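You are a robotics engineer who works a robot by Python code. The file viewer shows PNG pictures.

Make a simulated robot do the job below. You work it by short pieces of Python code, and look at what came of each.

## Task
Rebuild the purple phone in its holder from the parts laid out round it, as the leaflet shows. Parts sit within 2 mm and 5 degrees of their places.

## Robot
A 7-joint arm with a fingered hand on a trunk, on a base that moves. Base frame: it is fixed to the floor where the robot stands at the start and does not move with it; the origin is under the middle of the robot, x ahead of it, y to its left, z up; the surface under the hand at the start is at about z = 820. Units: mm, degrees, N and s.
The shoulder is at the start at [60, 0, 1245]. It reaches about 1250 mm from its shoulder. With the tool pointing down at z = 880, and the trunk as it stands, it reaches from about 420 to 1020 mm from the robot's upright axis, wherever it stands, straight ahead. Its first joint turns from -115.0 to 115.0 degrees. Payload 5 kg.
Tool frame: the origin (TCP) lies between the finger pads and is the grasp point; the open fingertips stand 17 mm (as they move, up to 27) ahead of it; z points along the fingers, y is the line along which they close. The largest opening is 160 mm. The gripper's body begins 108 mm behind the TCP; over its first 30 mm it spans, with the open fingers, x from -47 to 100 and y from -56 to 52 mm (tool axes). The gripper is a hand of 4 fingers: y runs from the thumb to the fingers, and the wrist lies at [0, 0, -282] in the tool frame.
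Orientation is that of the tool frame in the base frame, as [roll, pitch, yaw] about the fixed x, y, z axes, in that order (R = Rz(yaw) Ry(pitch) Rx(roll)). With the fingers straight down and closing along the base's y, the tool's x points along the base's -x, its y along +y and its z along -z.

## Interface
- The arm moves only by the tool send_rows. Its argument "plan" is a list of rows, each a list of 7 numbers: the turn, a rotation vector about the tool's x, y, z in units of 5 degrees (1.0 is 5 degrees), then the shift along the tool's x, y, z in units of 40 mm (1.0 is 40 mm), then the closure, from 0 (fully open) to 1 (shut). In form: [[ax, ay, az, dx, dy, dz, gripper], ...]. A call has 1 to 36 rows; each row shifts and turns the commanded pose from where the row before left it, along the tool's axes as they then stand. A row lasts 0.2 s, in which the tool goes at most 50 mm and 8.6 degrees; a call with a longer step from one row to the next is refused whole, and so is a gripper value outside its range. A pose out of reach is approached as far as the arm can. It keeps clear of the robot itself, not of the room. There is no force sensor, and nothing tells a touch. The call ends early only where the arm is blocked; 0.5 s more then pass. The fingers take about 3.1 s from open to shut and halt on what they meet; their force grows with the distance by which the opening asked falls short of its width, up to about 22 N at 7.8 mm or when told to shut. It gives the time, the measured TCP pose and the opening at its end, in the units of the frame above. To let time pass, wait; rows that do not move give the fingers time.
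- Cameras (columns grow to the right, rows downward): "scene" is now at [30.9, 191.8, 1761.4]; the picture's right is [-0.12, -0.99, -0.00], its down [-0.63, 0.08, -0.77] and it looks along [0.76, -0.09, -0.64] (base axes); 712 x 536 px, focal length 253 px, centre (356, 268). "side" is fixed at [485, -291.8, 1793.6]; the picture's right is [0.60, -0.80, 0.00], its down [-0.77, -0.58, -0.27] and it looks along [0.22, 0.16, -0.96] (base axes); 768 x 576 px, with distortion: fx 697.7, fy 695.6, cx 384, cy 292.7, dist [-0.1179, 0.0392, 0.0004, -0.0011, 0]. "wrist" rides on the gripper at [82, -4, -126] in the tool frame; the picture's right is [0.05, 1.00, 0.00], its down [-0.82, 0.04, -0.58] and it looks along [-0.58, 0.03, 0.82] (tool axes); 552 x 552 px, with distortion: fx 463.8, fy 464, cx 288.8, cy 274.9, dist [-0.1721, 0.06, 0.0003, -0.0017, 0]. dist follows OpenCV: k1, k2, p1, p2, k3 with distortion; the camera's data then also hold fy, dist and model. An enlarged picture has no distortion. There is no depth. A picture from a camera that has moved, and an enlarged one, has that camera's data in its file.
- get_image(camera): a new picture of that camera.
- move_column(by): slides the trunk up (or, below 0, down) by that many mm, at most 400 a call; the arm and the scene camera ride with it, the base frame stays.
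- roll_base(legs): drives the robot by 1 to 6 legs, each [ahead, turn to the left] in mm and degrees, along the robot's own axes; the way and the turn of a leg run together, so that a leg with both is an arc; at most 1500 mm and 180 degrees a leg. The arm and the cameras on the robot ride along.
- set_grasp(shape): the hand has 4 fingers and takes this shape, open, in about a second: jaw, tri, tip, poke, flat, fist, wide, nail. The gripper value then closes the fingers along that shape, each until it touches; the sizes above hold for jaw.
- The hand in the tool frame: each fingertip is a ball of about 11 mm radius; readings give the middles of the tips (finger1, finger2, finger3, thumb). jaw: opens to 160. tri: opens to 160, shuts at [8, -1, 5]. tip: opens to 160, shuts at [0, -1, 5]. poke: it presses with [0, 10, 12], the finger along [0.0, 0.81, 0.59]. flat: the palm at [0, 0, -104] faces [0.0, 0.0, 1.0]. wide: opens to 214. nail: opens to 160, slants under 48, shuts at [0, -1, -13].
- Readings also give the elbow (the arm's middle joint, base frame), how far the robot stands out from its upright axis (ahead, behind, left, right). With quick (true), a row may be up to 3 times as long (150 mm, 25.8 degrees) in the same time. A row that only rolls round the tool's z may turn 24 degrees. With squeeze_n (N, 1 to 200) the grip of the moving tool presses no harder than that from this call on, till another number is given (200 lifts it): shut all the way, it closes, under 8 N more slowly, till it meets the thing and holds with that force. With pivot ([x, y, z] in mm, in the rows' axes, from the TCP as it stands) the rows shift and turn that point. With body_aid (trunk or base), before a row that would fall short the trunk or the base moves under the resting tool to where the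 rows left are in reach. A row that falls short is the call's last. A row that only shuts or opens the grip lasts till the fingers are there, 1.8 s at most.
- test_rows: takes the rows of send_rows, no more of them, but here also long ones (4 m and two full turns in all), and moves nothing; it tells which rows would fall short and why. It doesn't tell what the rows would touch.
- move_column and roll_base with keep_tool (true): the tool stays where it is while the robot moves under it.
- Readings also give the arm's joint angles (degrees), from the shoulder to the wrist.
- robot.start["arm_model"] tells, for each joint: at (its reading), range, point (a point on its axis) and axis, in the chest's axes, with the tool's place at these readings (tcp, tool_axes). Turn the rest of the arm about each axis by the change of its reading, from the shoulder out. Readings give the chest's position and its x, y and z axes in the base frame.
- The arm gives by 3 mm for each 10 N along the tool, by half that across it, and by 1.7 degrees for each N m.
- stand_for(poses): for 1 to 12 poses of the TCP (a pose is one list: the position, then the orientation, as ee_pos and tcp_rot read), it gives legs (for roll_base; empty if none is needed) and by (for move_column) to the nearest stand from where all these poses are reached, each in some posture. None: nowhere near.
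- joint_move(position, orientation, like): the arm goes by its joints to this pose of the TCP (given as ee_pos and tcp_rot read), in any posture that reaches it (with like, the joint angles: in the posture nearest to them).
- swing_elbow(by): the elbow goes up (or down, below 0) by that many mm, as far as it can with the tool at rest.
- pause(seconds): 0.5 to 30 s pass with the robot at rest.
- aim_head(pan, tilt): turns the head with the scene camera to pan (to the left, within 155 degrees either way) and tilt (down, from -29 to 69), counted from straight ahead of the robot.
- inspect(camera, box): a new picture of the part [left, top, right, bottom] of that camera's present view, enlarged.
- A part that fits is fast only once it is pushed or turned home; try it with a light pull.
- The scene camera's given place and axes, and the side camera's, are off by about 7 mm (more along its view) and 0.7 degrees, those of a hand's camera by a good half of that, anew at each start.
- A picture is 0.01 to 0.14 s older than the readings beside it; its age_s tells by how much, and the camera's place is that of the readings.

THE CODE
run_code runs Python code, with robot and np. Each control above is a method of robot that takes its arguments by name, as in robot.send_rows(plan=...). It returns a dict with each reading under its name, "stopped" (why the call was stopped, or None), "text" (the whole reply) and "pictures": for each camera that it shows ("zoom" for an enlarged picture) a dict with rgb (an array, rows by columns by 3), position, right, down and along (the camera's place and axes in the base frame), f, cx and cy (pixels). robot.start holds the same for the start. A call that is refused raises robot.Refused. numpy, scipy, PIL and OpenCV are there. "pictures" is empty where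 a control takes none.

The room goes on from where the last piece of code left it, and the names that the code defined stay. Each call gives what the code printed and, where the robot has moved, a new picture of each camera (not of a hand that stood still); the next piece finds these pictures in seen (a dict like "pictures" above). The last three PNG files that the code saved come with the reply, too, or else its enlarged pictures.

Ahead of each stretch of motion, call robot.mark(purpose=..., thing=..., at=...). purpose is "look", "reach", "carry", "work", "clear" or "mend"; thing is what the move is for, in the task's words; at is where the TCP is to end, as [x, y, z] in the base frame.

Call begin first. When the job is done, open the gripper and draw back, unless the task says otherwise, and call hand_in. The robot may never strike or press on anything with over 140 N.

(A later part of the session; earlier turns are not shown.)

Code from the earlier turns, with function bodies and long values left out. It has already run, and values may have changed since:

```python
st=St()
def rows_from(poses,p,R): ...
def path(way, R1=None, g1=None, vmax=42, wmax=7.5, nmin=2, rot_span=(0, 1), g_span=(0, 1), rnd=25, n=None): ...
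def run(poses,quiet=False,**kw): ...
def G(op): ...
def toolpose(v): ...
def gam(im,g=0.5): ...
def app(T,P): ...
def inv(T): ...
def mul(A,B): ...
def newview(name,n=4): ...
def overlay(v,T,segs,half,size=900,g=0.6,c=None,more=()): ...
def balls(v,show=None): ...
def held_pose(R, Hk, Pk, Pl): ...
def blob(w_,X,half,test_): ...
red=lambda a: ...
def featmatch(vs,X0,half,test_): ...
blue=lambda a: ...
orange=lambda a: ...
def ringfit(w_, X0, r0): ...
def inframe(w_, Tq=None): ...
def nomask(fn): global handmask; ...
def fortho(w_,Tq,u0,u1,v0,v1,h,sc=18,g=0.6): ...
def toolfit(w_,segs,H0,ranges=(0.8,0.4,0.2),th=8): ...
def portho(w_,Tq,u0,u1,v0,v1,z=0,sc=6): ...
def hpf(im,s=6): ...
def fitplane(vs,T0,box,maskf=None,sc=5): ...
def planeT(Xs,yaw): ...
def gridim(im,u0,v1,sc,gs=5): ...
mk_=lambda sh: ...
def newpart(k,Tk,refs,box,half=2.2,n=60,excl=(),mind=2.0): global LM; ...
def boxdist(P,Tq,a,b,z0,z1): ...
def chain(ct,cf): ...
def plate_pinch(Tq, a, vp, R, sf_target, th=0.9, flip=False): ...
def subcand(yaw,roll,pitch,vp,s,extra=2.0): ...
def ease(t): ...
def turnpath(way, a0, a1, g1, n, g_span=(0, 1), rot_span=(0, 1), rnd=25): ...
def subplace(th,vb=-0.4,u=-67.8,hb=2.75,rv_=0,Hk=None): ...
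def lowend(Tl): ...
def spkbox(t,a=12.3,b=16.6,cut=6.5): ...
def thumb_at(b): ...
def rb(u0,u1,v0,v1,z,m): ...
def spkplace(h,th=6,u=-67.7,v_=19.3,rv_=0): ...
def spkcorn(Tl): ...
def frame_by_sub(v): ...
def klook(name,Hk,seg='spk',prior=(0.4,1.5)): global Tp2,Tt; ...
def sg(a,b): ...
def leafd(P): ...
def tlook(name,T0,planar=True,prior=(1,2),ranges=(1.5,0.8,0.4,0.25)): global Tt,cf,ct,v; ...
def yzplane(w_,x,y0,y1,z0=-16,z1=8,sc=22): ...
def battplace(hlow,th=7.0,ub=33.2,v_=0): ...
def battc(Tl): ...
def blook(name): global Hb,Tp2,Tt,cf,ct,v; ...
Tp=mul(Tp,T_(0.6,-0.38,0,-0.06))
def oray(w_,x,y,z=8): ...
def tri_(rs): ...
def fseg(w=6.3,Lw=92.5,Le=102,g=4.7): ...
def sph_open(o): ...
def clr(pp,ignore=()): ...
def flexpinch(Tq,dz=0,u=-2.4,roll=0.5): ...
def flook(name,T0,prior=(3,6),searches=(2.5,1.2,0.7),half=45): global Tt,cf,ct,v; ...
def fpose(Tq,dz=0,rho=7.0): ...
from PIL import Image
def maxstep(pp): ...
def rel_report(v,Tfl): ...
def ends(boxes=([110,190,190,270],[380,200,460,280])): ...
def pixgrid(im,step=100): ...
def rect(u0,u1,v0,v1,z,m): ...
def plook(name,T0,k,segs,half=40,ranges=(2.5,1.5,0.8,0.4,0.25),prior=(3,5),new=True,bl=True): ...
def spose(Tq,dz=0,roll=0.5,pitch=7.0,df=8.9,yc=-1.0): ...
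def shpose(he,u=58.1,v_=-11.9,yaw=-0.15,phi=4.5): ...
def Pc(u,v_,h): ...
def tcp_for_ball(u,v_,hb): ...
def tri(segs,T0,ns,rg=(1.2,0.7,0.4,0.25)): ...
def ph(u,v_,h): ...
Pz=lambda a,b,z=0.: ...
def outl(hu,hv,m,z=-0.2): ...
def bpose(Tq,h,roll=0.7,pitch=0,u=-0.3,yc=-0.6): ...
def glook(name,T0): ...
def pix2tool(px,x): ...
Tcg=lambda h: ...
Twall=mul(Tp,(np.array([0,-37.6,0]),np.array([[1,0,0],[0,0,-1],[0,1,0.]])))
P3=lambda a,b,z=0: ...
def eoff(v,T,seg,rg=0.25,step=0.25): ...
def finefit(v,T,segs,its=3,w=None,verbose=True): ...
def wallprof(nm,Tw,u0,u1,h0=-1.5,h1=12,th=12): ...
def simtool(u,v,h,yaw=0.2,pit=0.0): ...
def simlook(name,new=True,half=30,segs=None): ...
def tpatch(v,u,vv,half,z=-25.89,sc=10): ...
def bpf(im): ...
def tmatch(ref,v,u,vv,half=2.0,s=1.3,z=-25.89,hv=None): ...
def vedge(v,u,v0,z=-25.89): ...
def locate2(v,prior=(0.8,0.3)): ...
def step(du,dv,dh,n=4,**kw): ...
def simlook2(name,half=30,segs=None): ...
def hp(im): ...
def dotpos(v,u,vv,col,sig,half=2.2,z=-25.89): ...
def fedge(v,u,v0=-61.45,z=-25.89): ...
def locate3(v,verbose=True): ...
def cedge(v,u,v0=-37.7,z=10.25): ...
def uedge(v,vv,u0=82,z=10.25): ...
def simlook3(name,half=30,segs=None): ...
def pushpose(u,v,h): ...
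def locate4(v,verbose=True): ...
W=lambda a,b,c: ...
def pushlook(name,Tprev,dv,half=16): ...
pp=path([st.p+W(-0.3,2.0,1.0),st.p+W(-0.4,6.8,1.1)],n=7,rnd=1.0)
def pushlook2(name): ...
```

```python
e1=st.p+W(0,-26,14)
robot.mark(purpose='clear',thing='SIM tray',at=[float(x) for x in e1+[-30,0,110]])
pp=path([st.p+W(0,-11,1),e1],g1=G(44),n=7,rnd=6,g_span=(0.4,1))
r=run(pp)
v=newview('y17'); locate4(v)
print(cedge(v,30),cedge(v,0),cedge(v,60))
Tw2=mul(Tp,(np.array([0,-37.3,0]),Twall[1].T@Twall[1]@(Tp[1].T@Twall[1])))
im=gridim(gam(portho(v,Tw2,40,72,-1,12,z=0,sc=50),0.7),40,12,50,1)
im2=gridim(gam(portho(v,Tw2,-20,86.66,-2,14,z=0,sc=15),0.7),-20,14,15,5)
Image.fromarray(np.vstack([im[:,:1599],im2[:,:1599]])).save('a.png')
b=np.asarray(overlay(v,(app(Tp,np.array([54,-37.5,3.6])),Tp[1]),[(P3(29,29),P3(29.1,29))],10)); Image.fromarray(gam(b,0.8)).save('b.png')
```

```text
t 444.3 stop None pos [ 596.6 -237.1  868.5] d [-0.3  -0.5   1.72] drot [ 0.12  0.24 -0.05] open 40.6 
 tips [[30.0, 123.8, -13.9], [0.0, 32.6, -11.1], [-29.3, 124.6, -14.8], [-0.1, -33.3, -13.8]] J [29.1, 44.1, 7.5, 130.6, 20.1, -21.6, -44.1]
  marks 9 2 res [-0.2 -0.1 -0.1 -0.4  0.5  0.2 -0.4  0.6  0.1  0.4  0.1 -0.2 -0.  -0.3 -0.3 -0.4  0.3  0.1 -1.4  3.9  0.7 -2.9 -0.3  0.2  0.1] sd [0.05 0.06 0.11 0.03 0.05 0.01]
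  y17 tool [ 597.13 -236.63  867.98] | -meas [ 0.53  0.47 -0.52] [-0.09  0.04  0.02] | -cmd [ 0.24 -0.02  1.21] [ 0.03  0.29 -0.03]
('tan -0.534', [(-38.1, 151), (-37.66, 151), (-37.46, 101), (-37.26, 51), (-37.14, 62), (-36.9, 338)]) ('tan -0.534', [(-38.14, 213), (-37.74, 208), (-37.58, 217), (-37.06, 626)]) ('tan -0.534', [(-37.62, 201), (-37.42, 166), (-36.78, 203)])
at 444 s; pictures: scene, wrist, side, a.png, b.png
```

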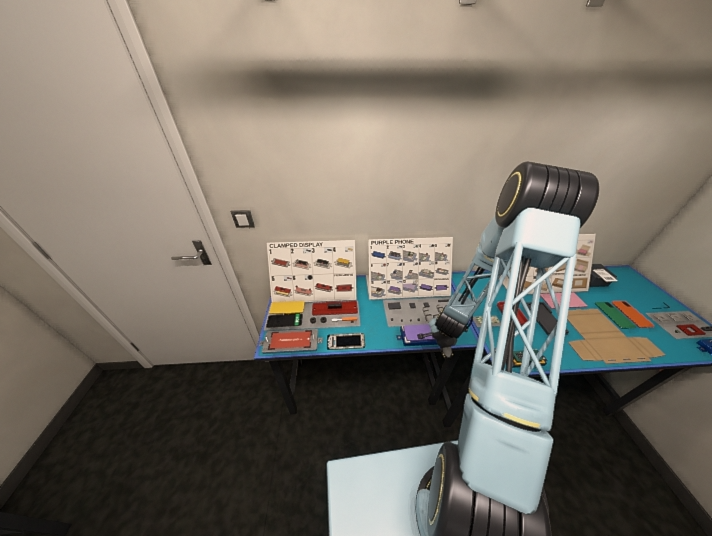

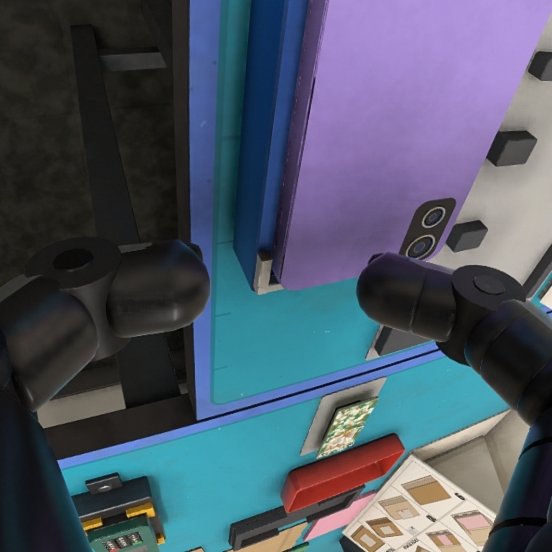

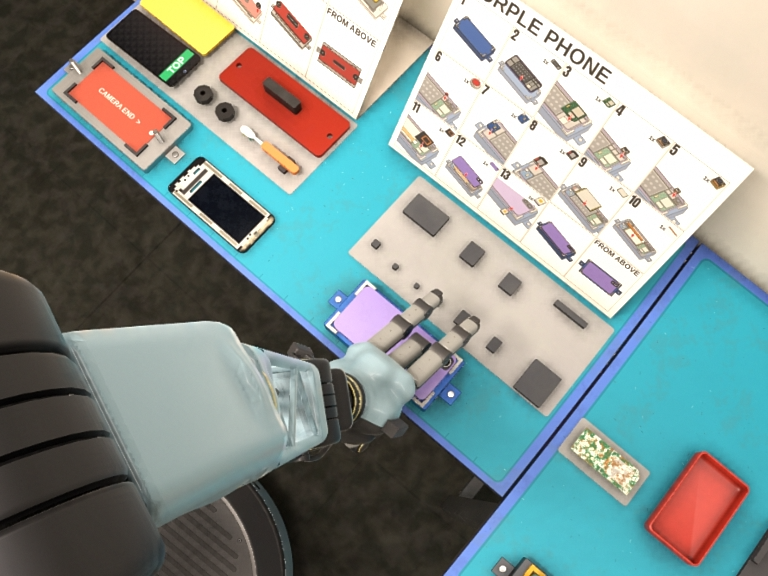

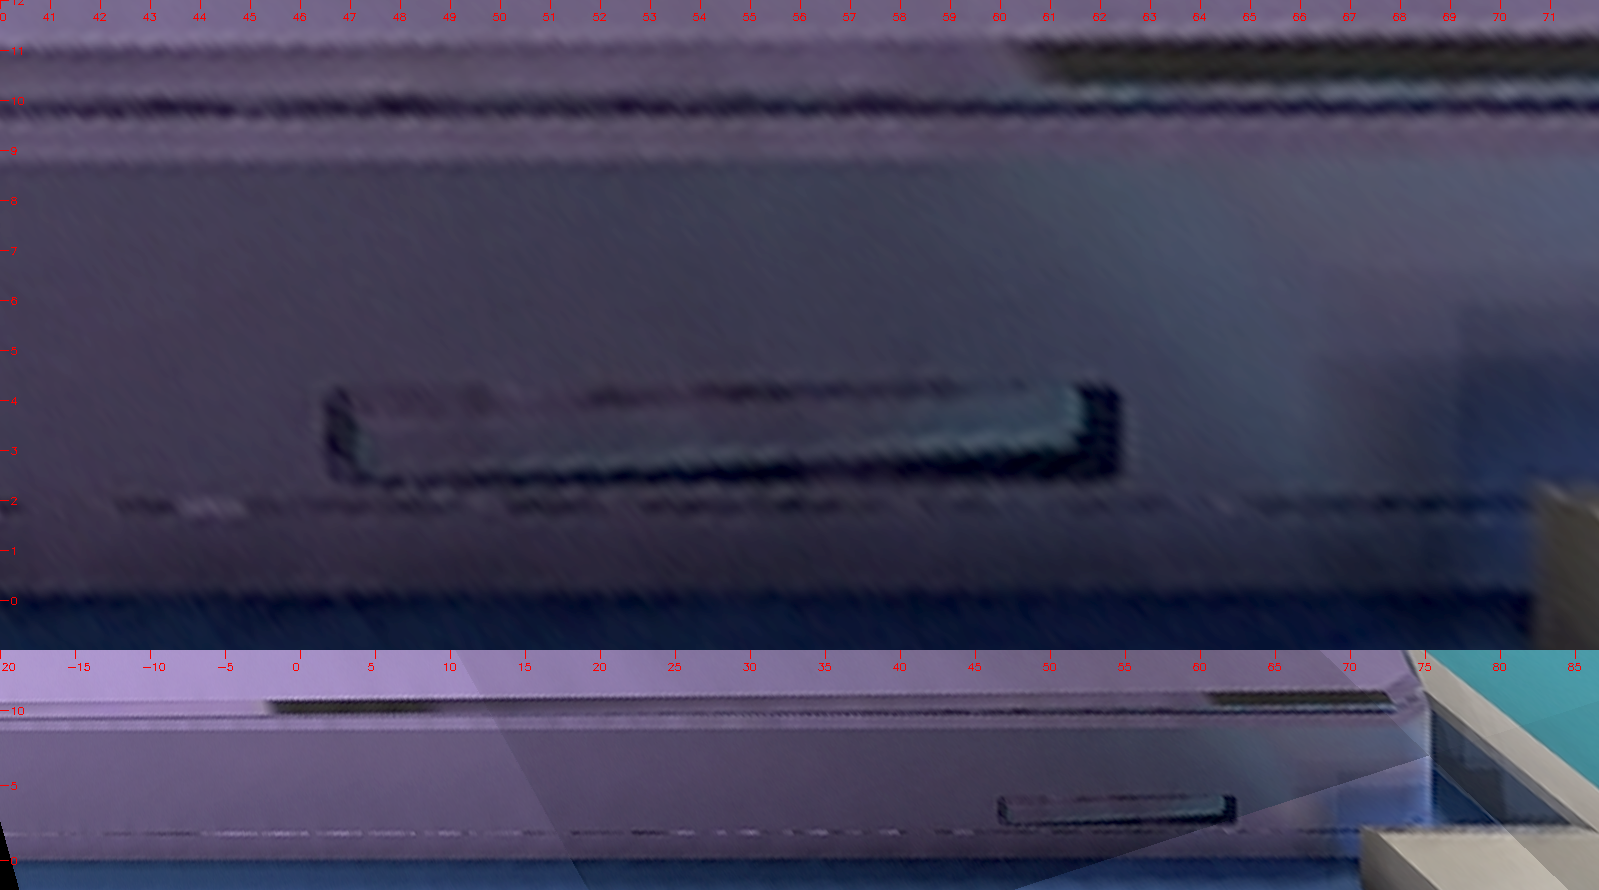

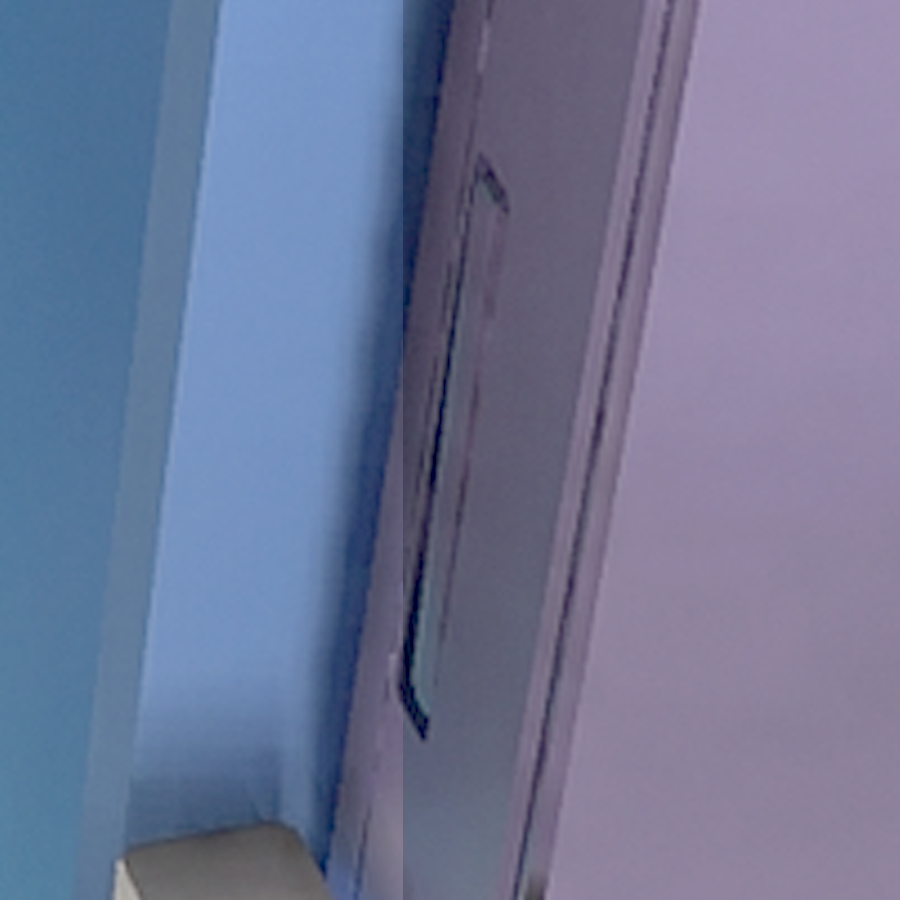

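```python
e2=st.p+np.array([-15,0,120.0])
robot.mark(purpose='clear',thing='purple phone',at=[float(x) for x in e2])
pp=path([e2],g1=0.0,n=12,g_span=(0.1,1))
t=robot.test_rows(plan=rows_from(pp,st.p,st.R)); print(t['text'])
if 'every row is in reach' in t['text']:
    r=run(pp)
    z=robot.inspect(camera='side',box=[305,165,635,430])['pictures']['zoom']; Image.fromarray(z['rgb']).save('a.png')
    z=robot.inspect(camera='scene',box=[375,285,475,360])['pictures']['zoom']; Image.fromarray(z['rgb']).save('b.png')
```

```text
every row is in reach
fingertips at the last pose, as now bent (base frame): [[693.0, -202.0, 1042.0], [607.0, -234.0, 1010.0], [688.0, -261.0, 1055.0], [545.0, -235.0, 987.0]]
t 447.1 stop None pos [ 581.3 -236.5  986.8] d [-0.6   0.1   0.02] drot [ 0.12  0.24 -0.05] open 95.9 
 tips [[30.0, 123.8, -13.9], [-0.4, 59.0, 6.3], [-29.3, 124.6, -14.8], [-0.1, -61.2, 4.5]] J [24.3, 27.7, 1.4, 134.7, 23.0, -8.8, -45.5]
at 448 s; pictures: scene, wrist, side, a.png, b.png
```

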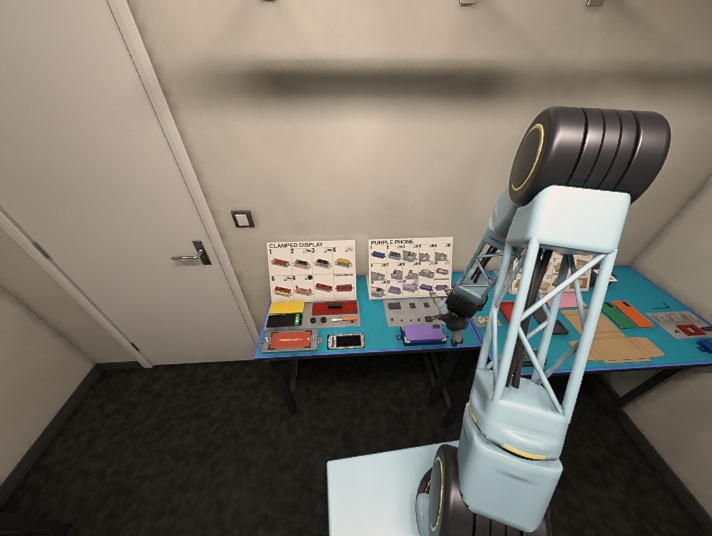

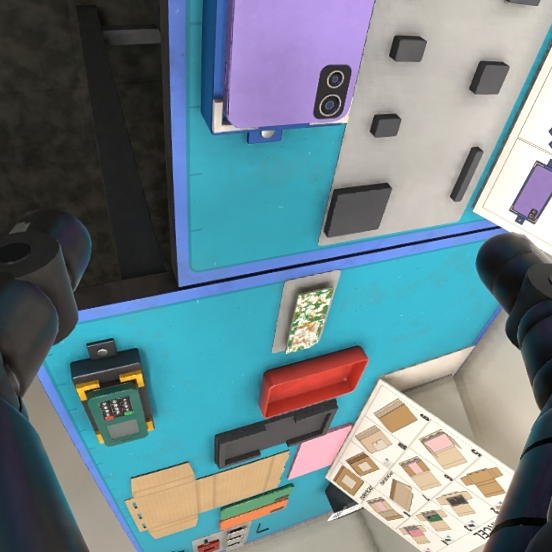

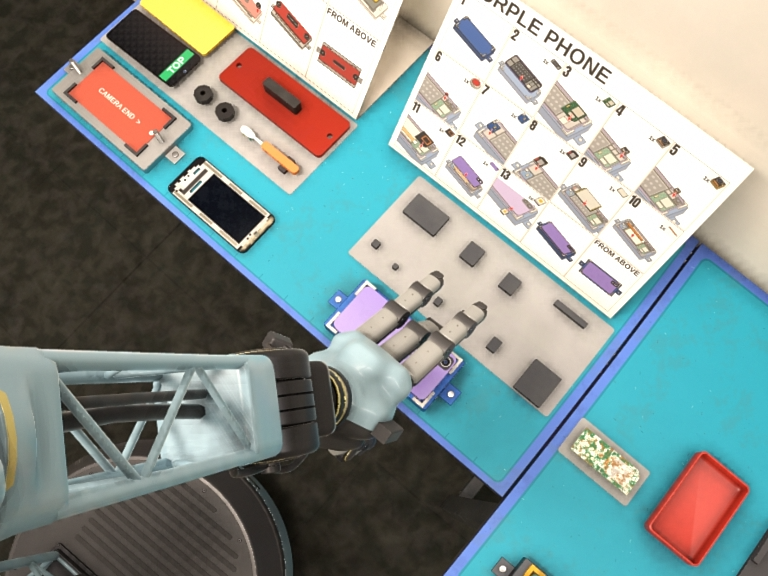

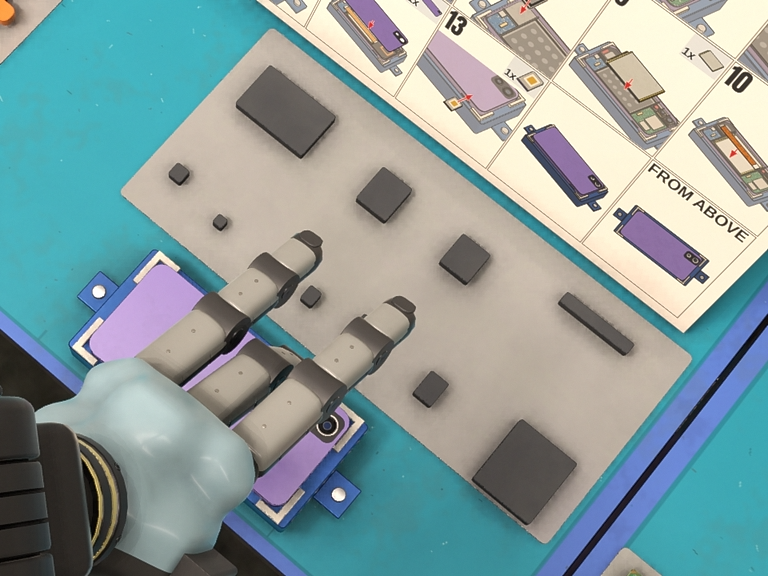

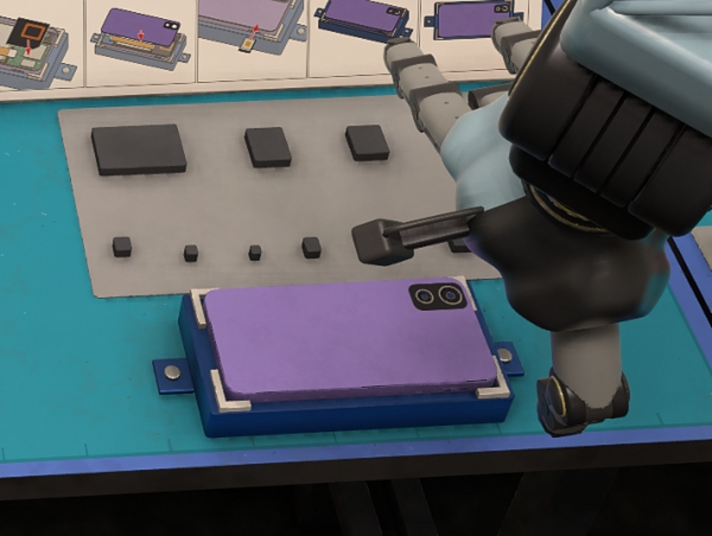

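```python
r=robot.get_image(camera='side'); now=r['pictures']['side']['rgb']; print(r.get('text','')[:400])
old=robot.start['pictures']['side']['rgb']
Image.fromarray(np.hstack([old,now])).save('a.png')
```

```text
taken
at 448 s; pictures: a.png
```

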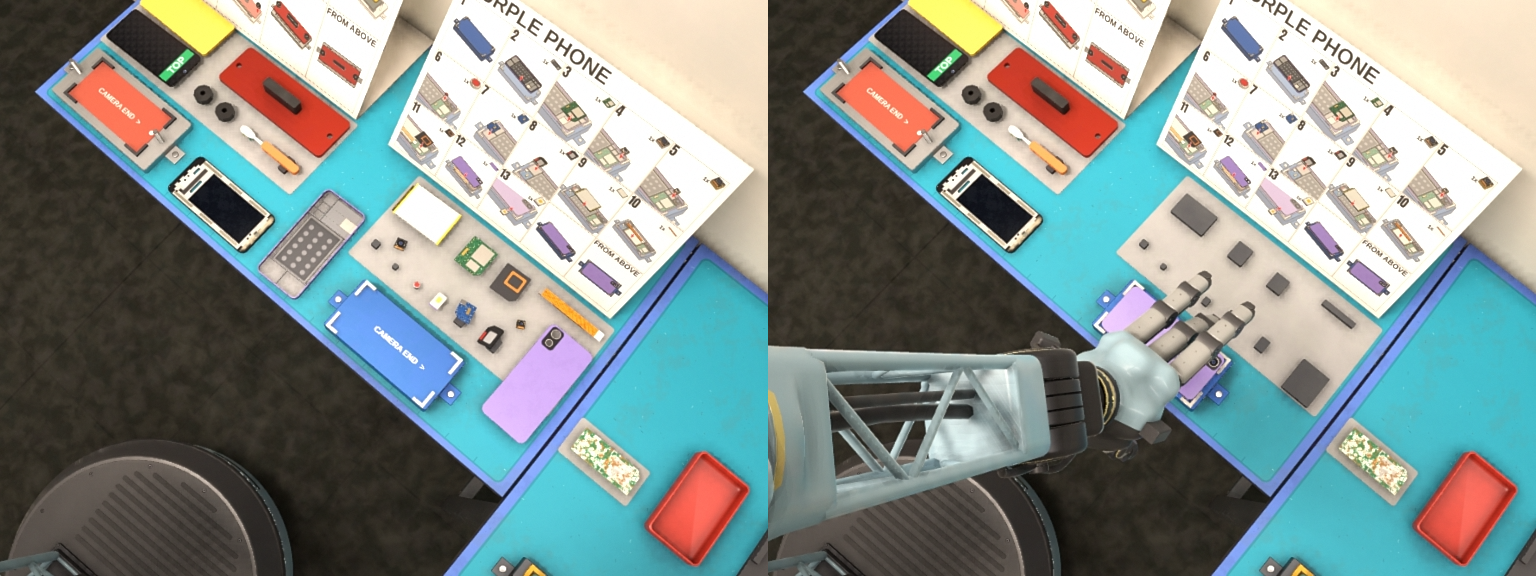

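Request:
hand_in()

```text
Handed in.
```

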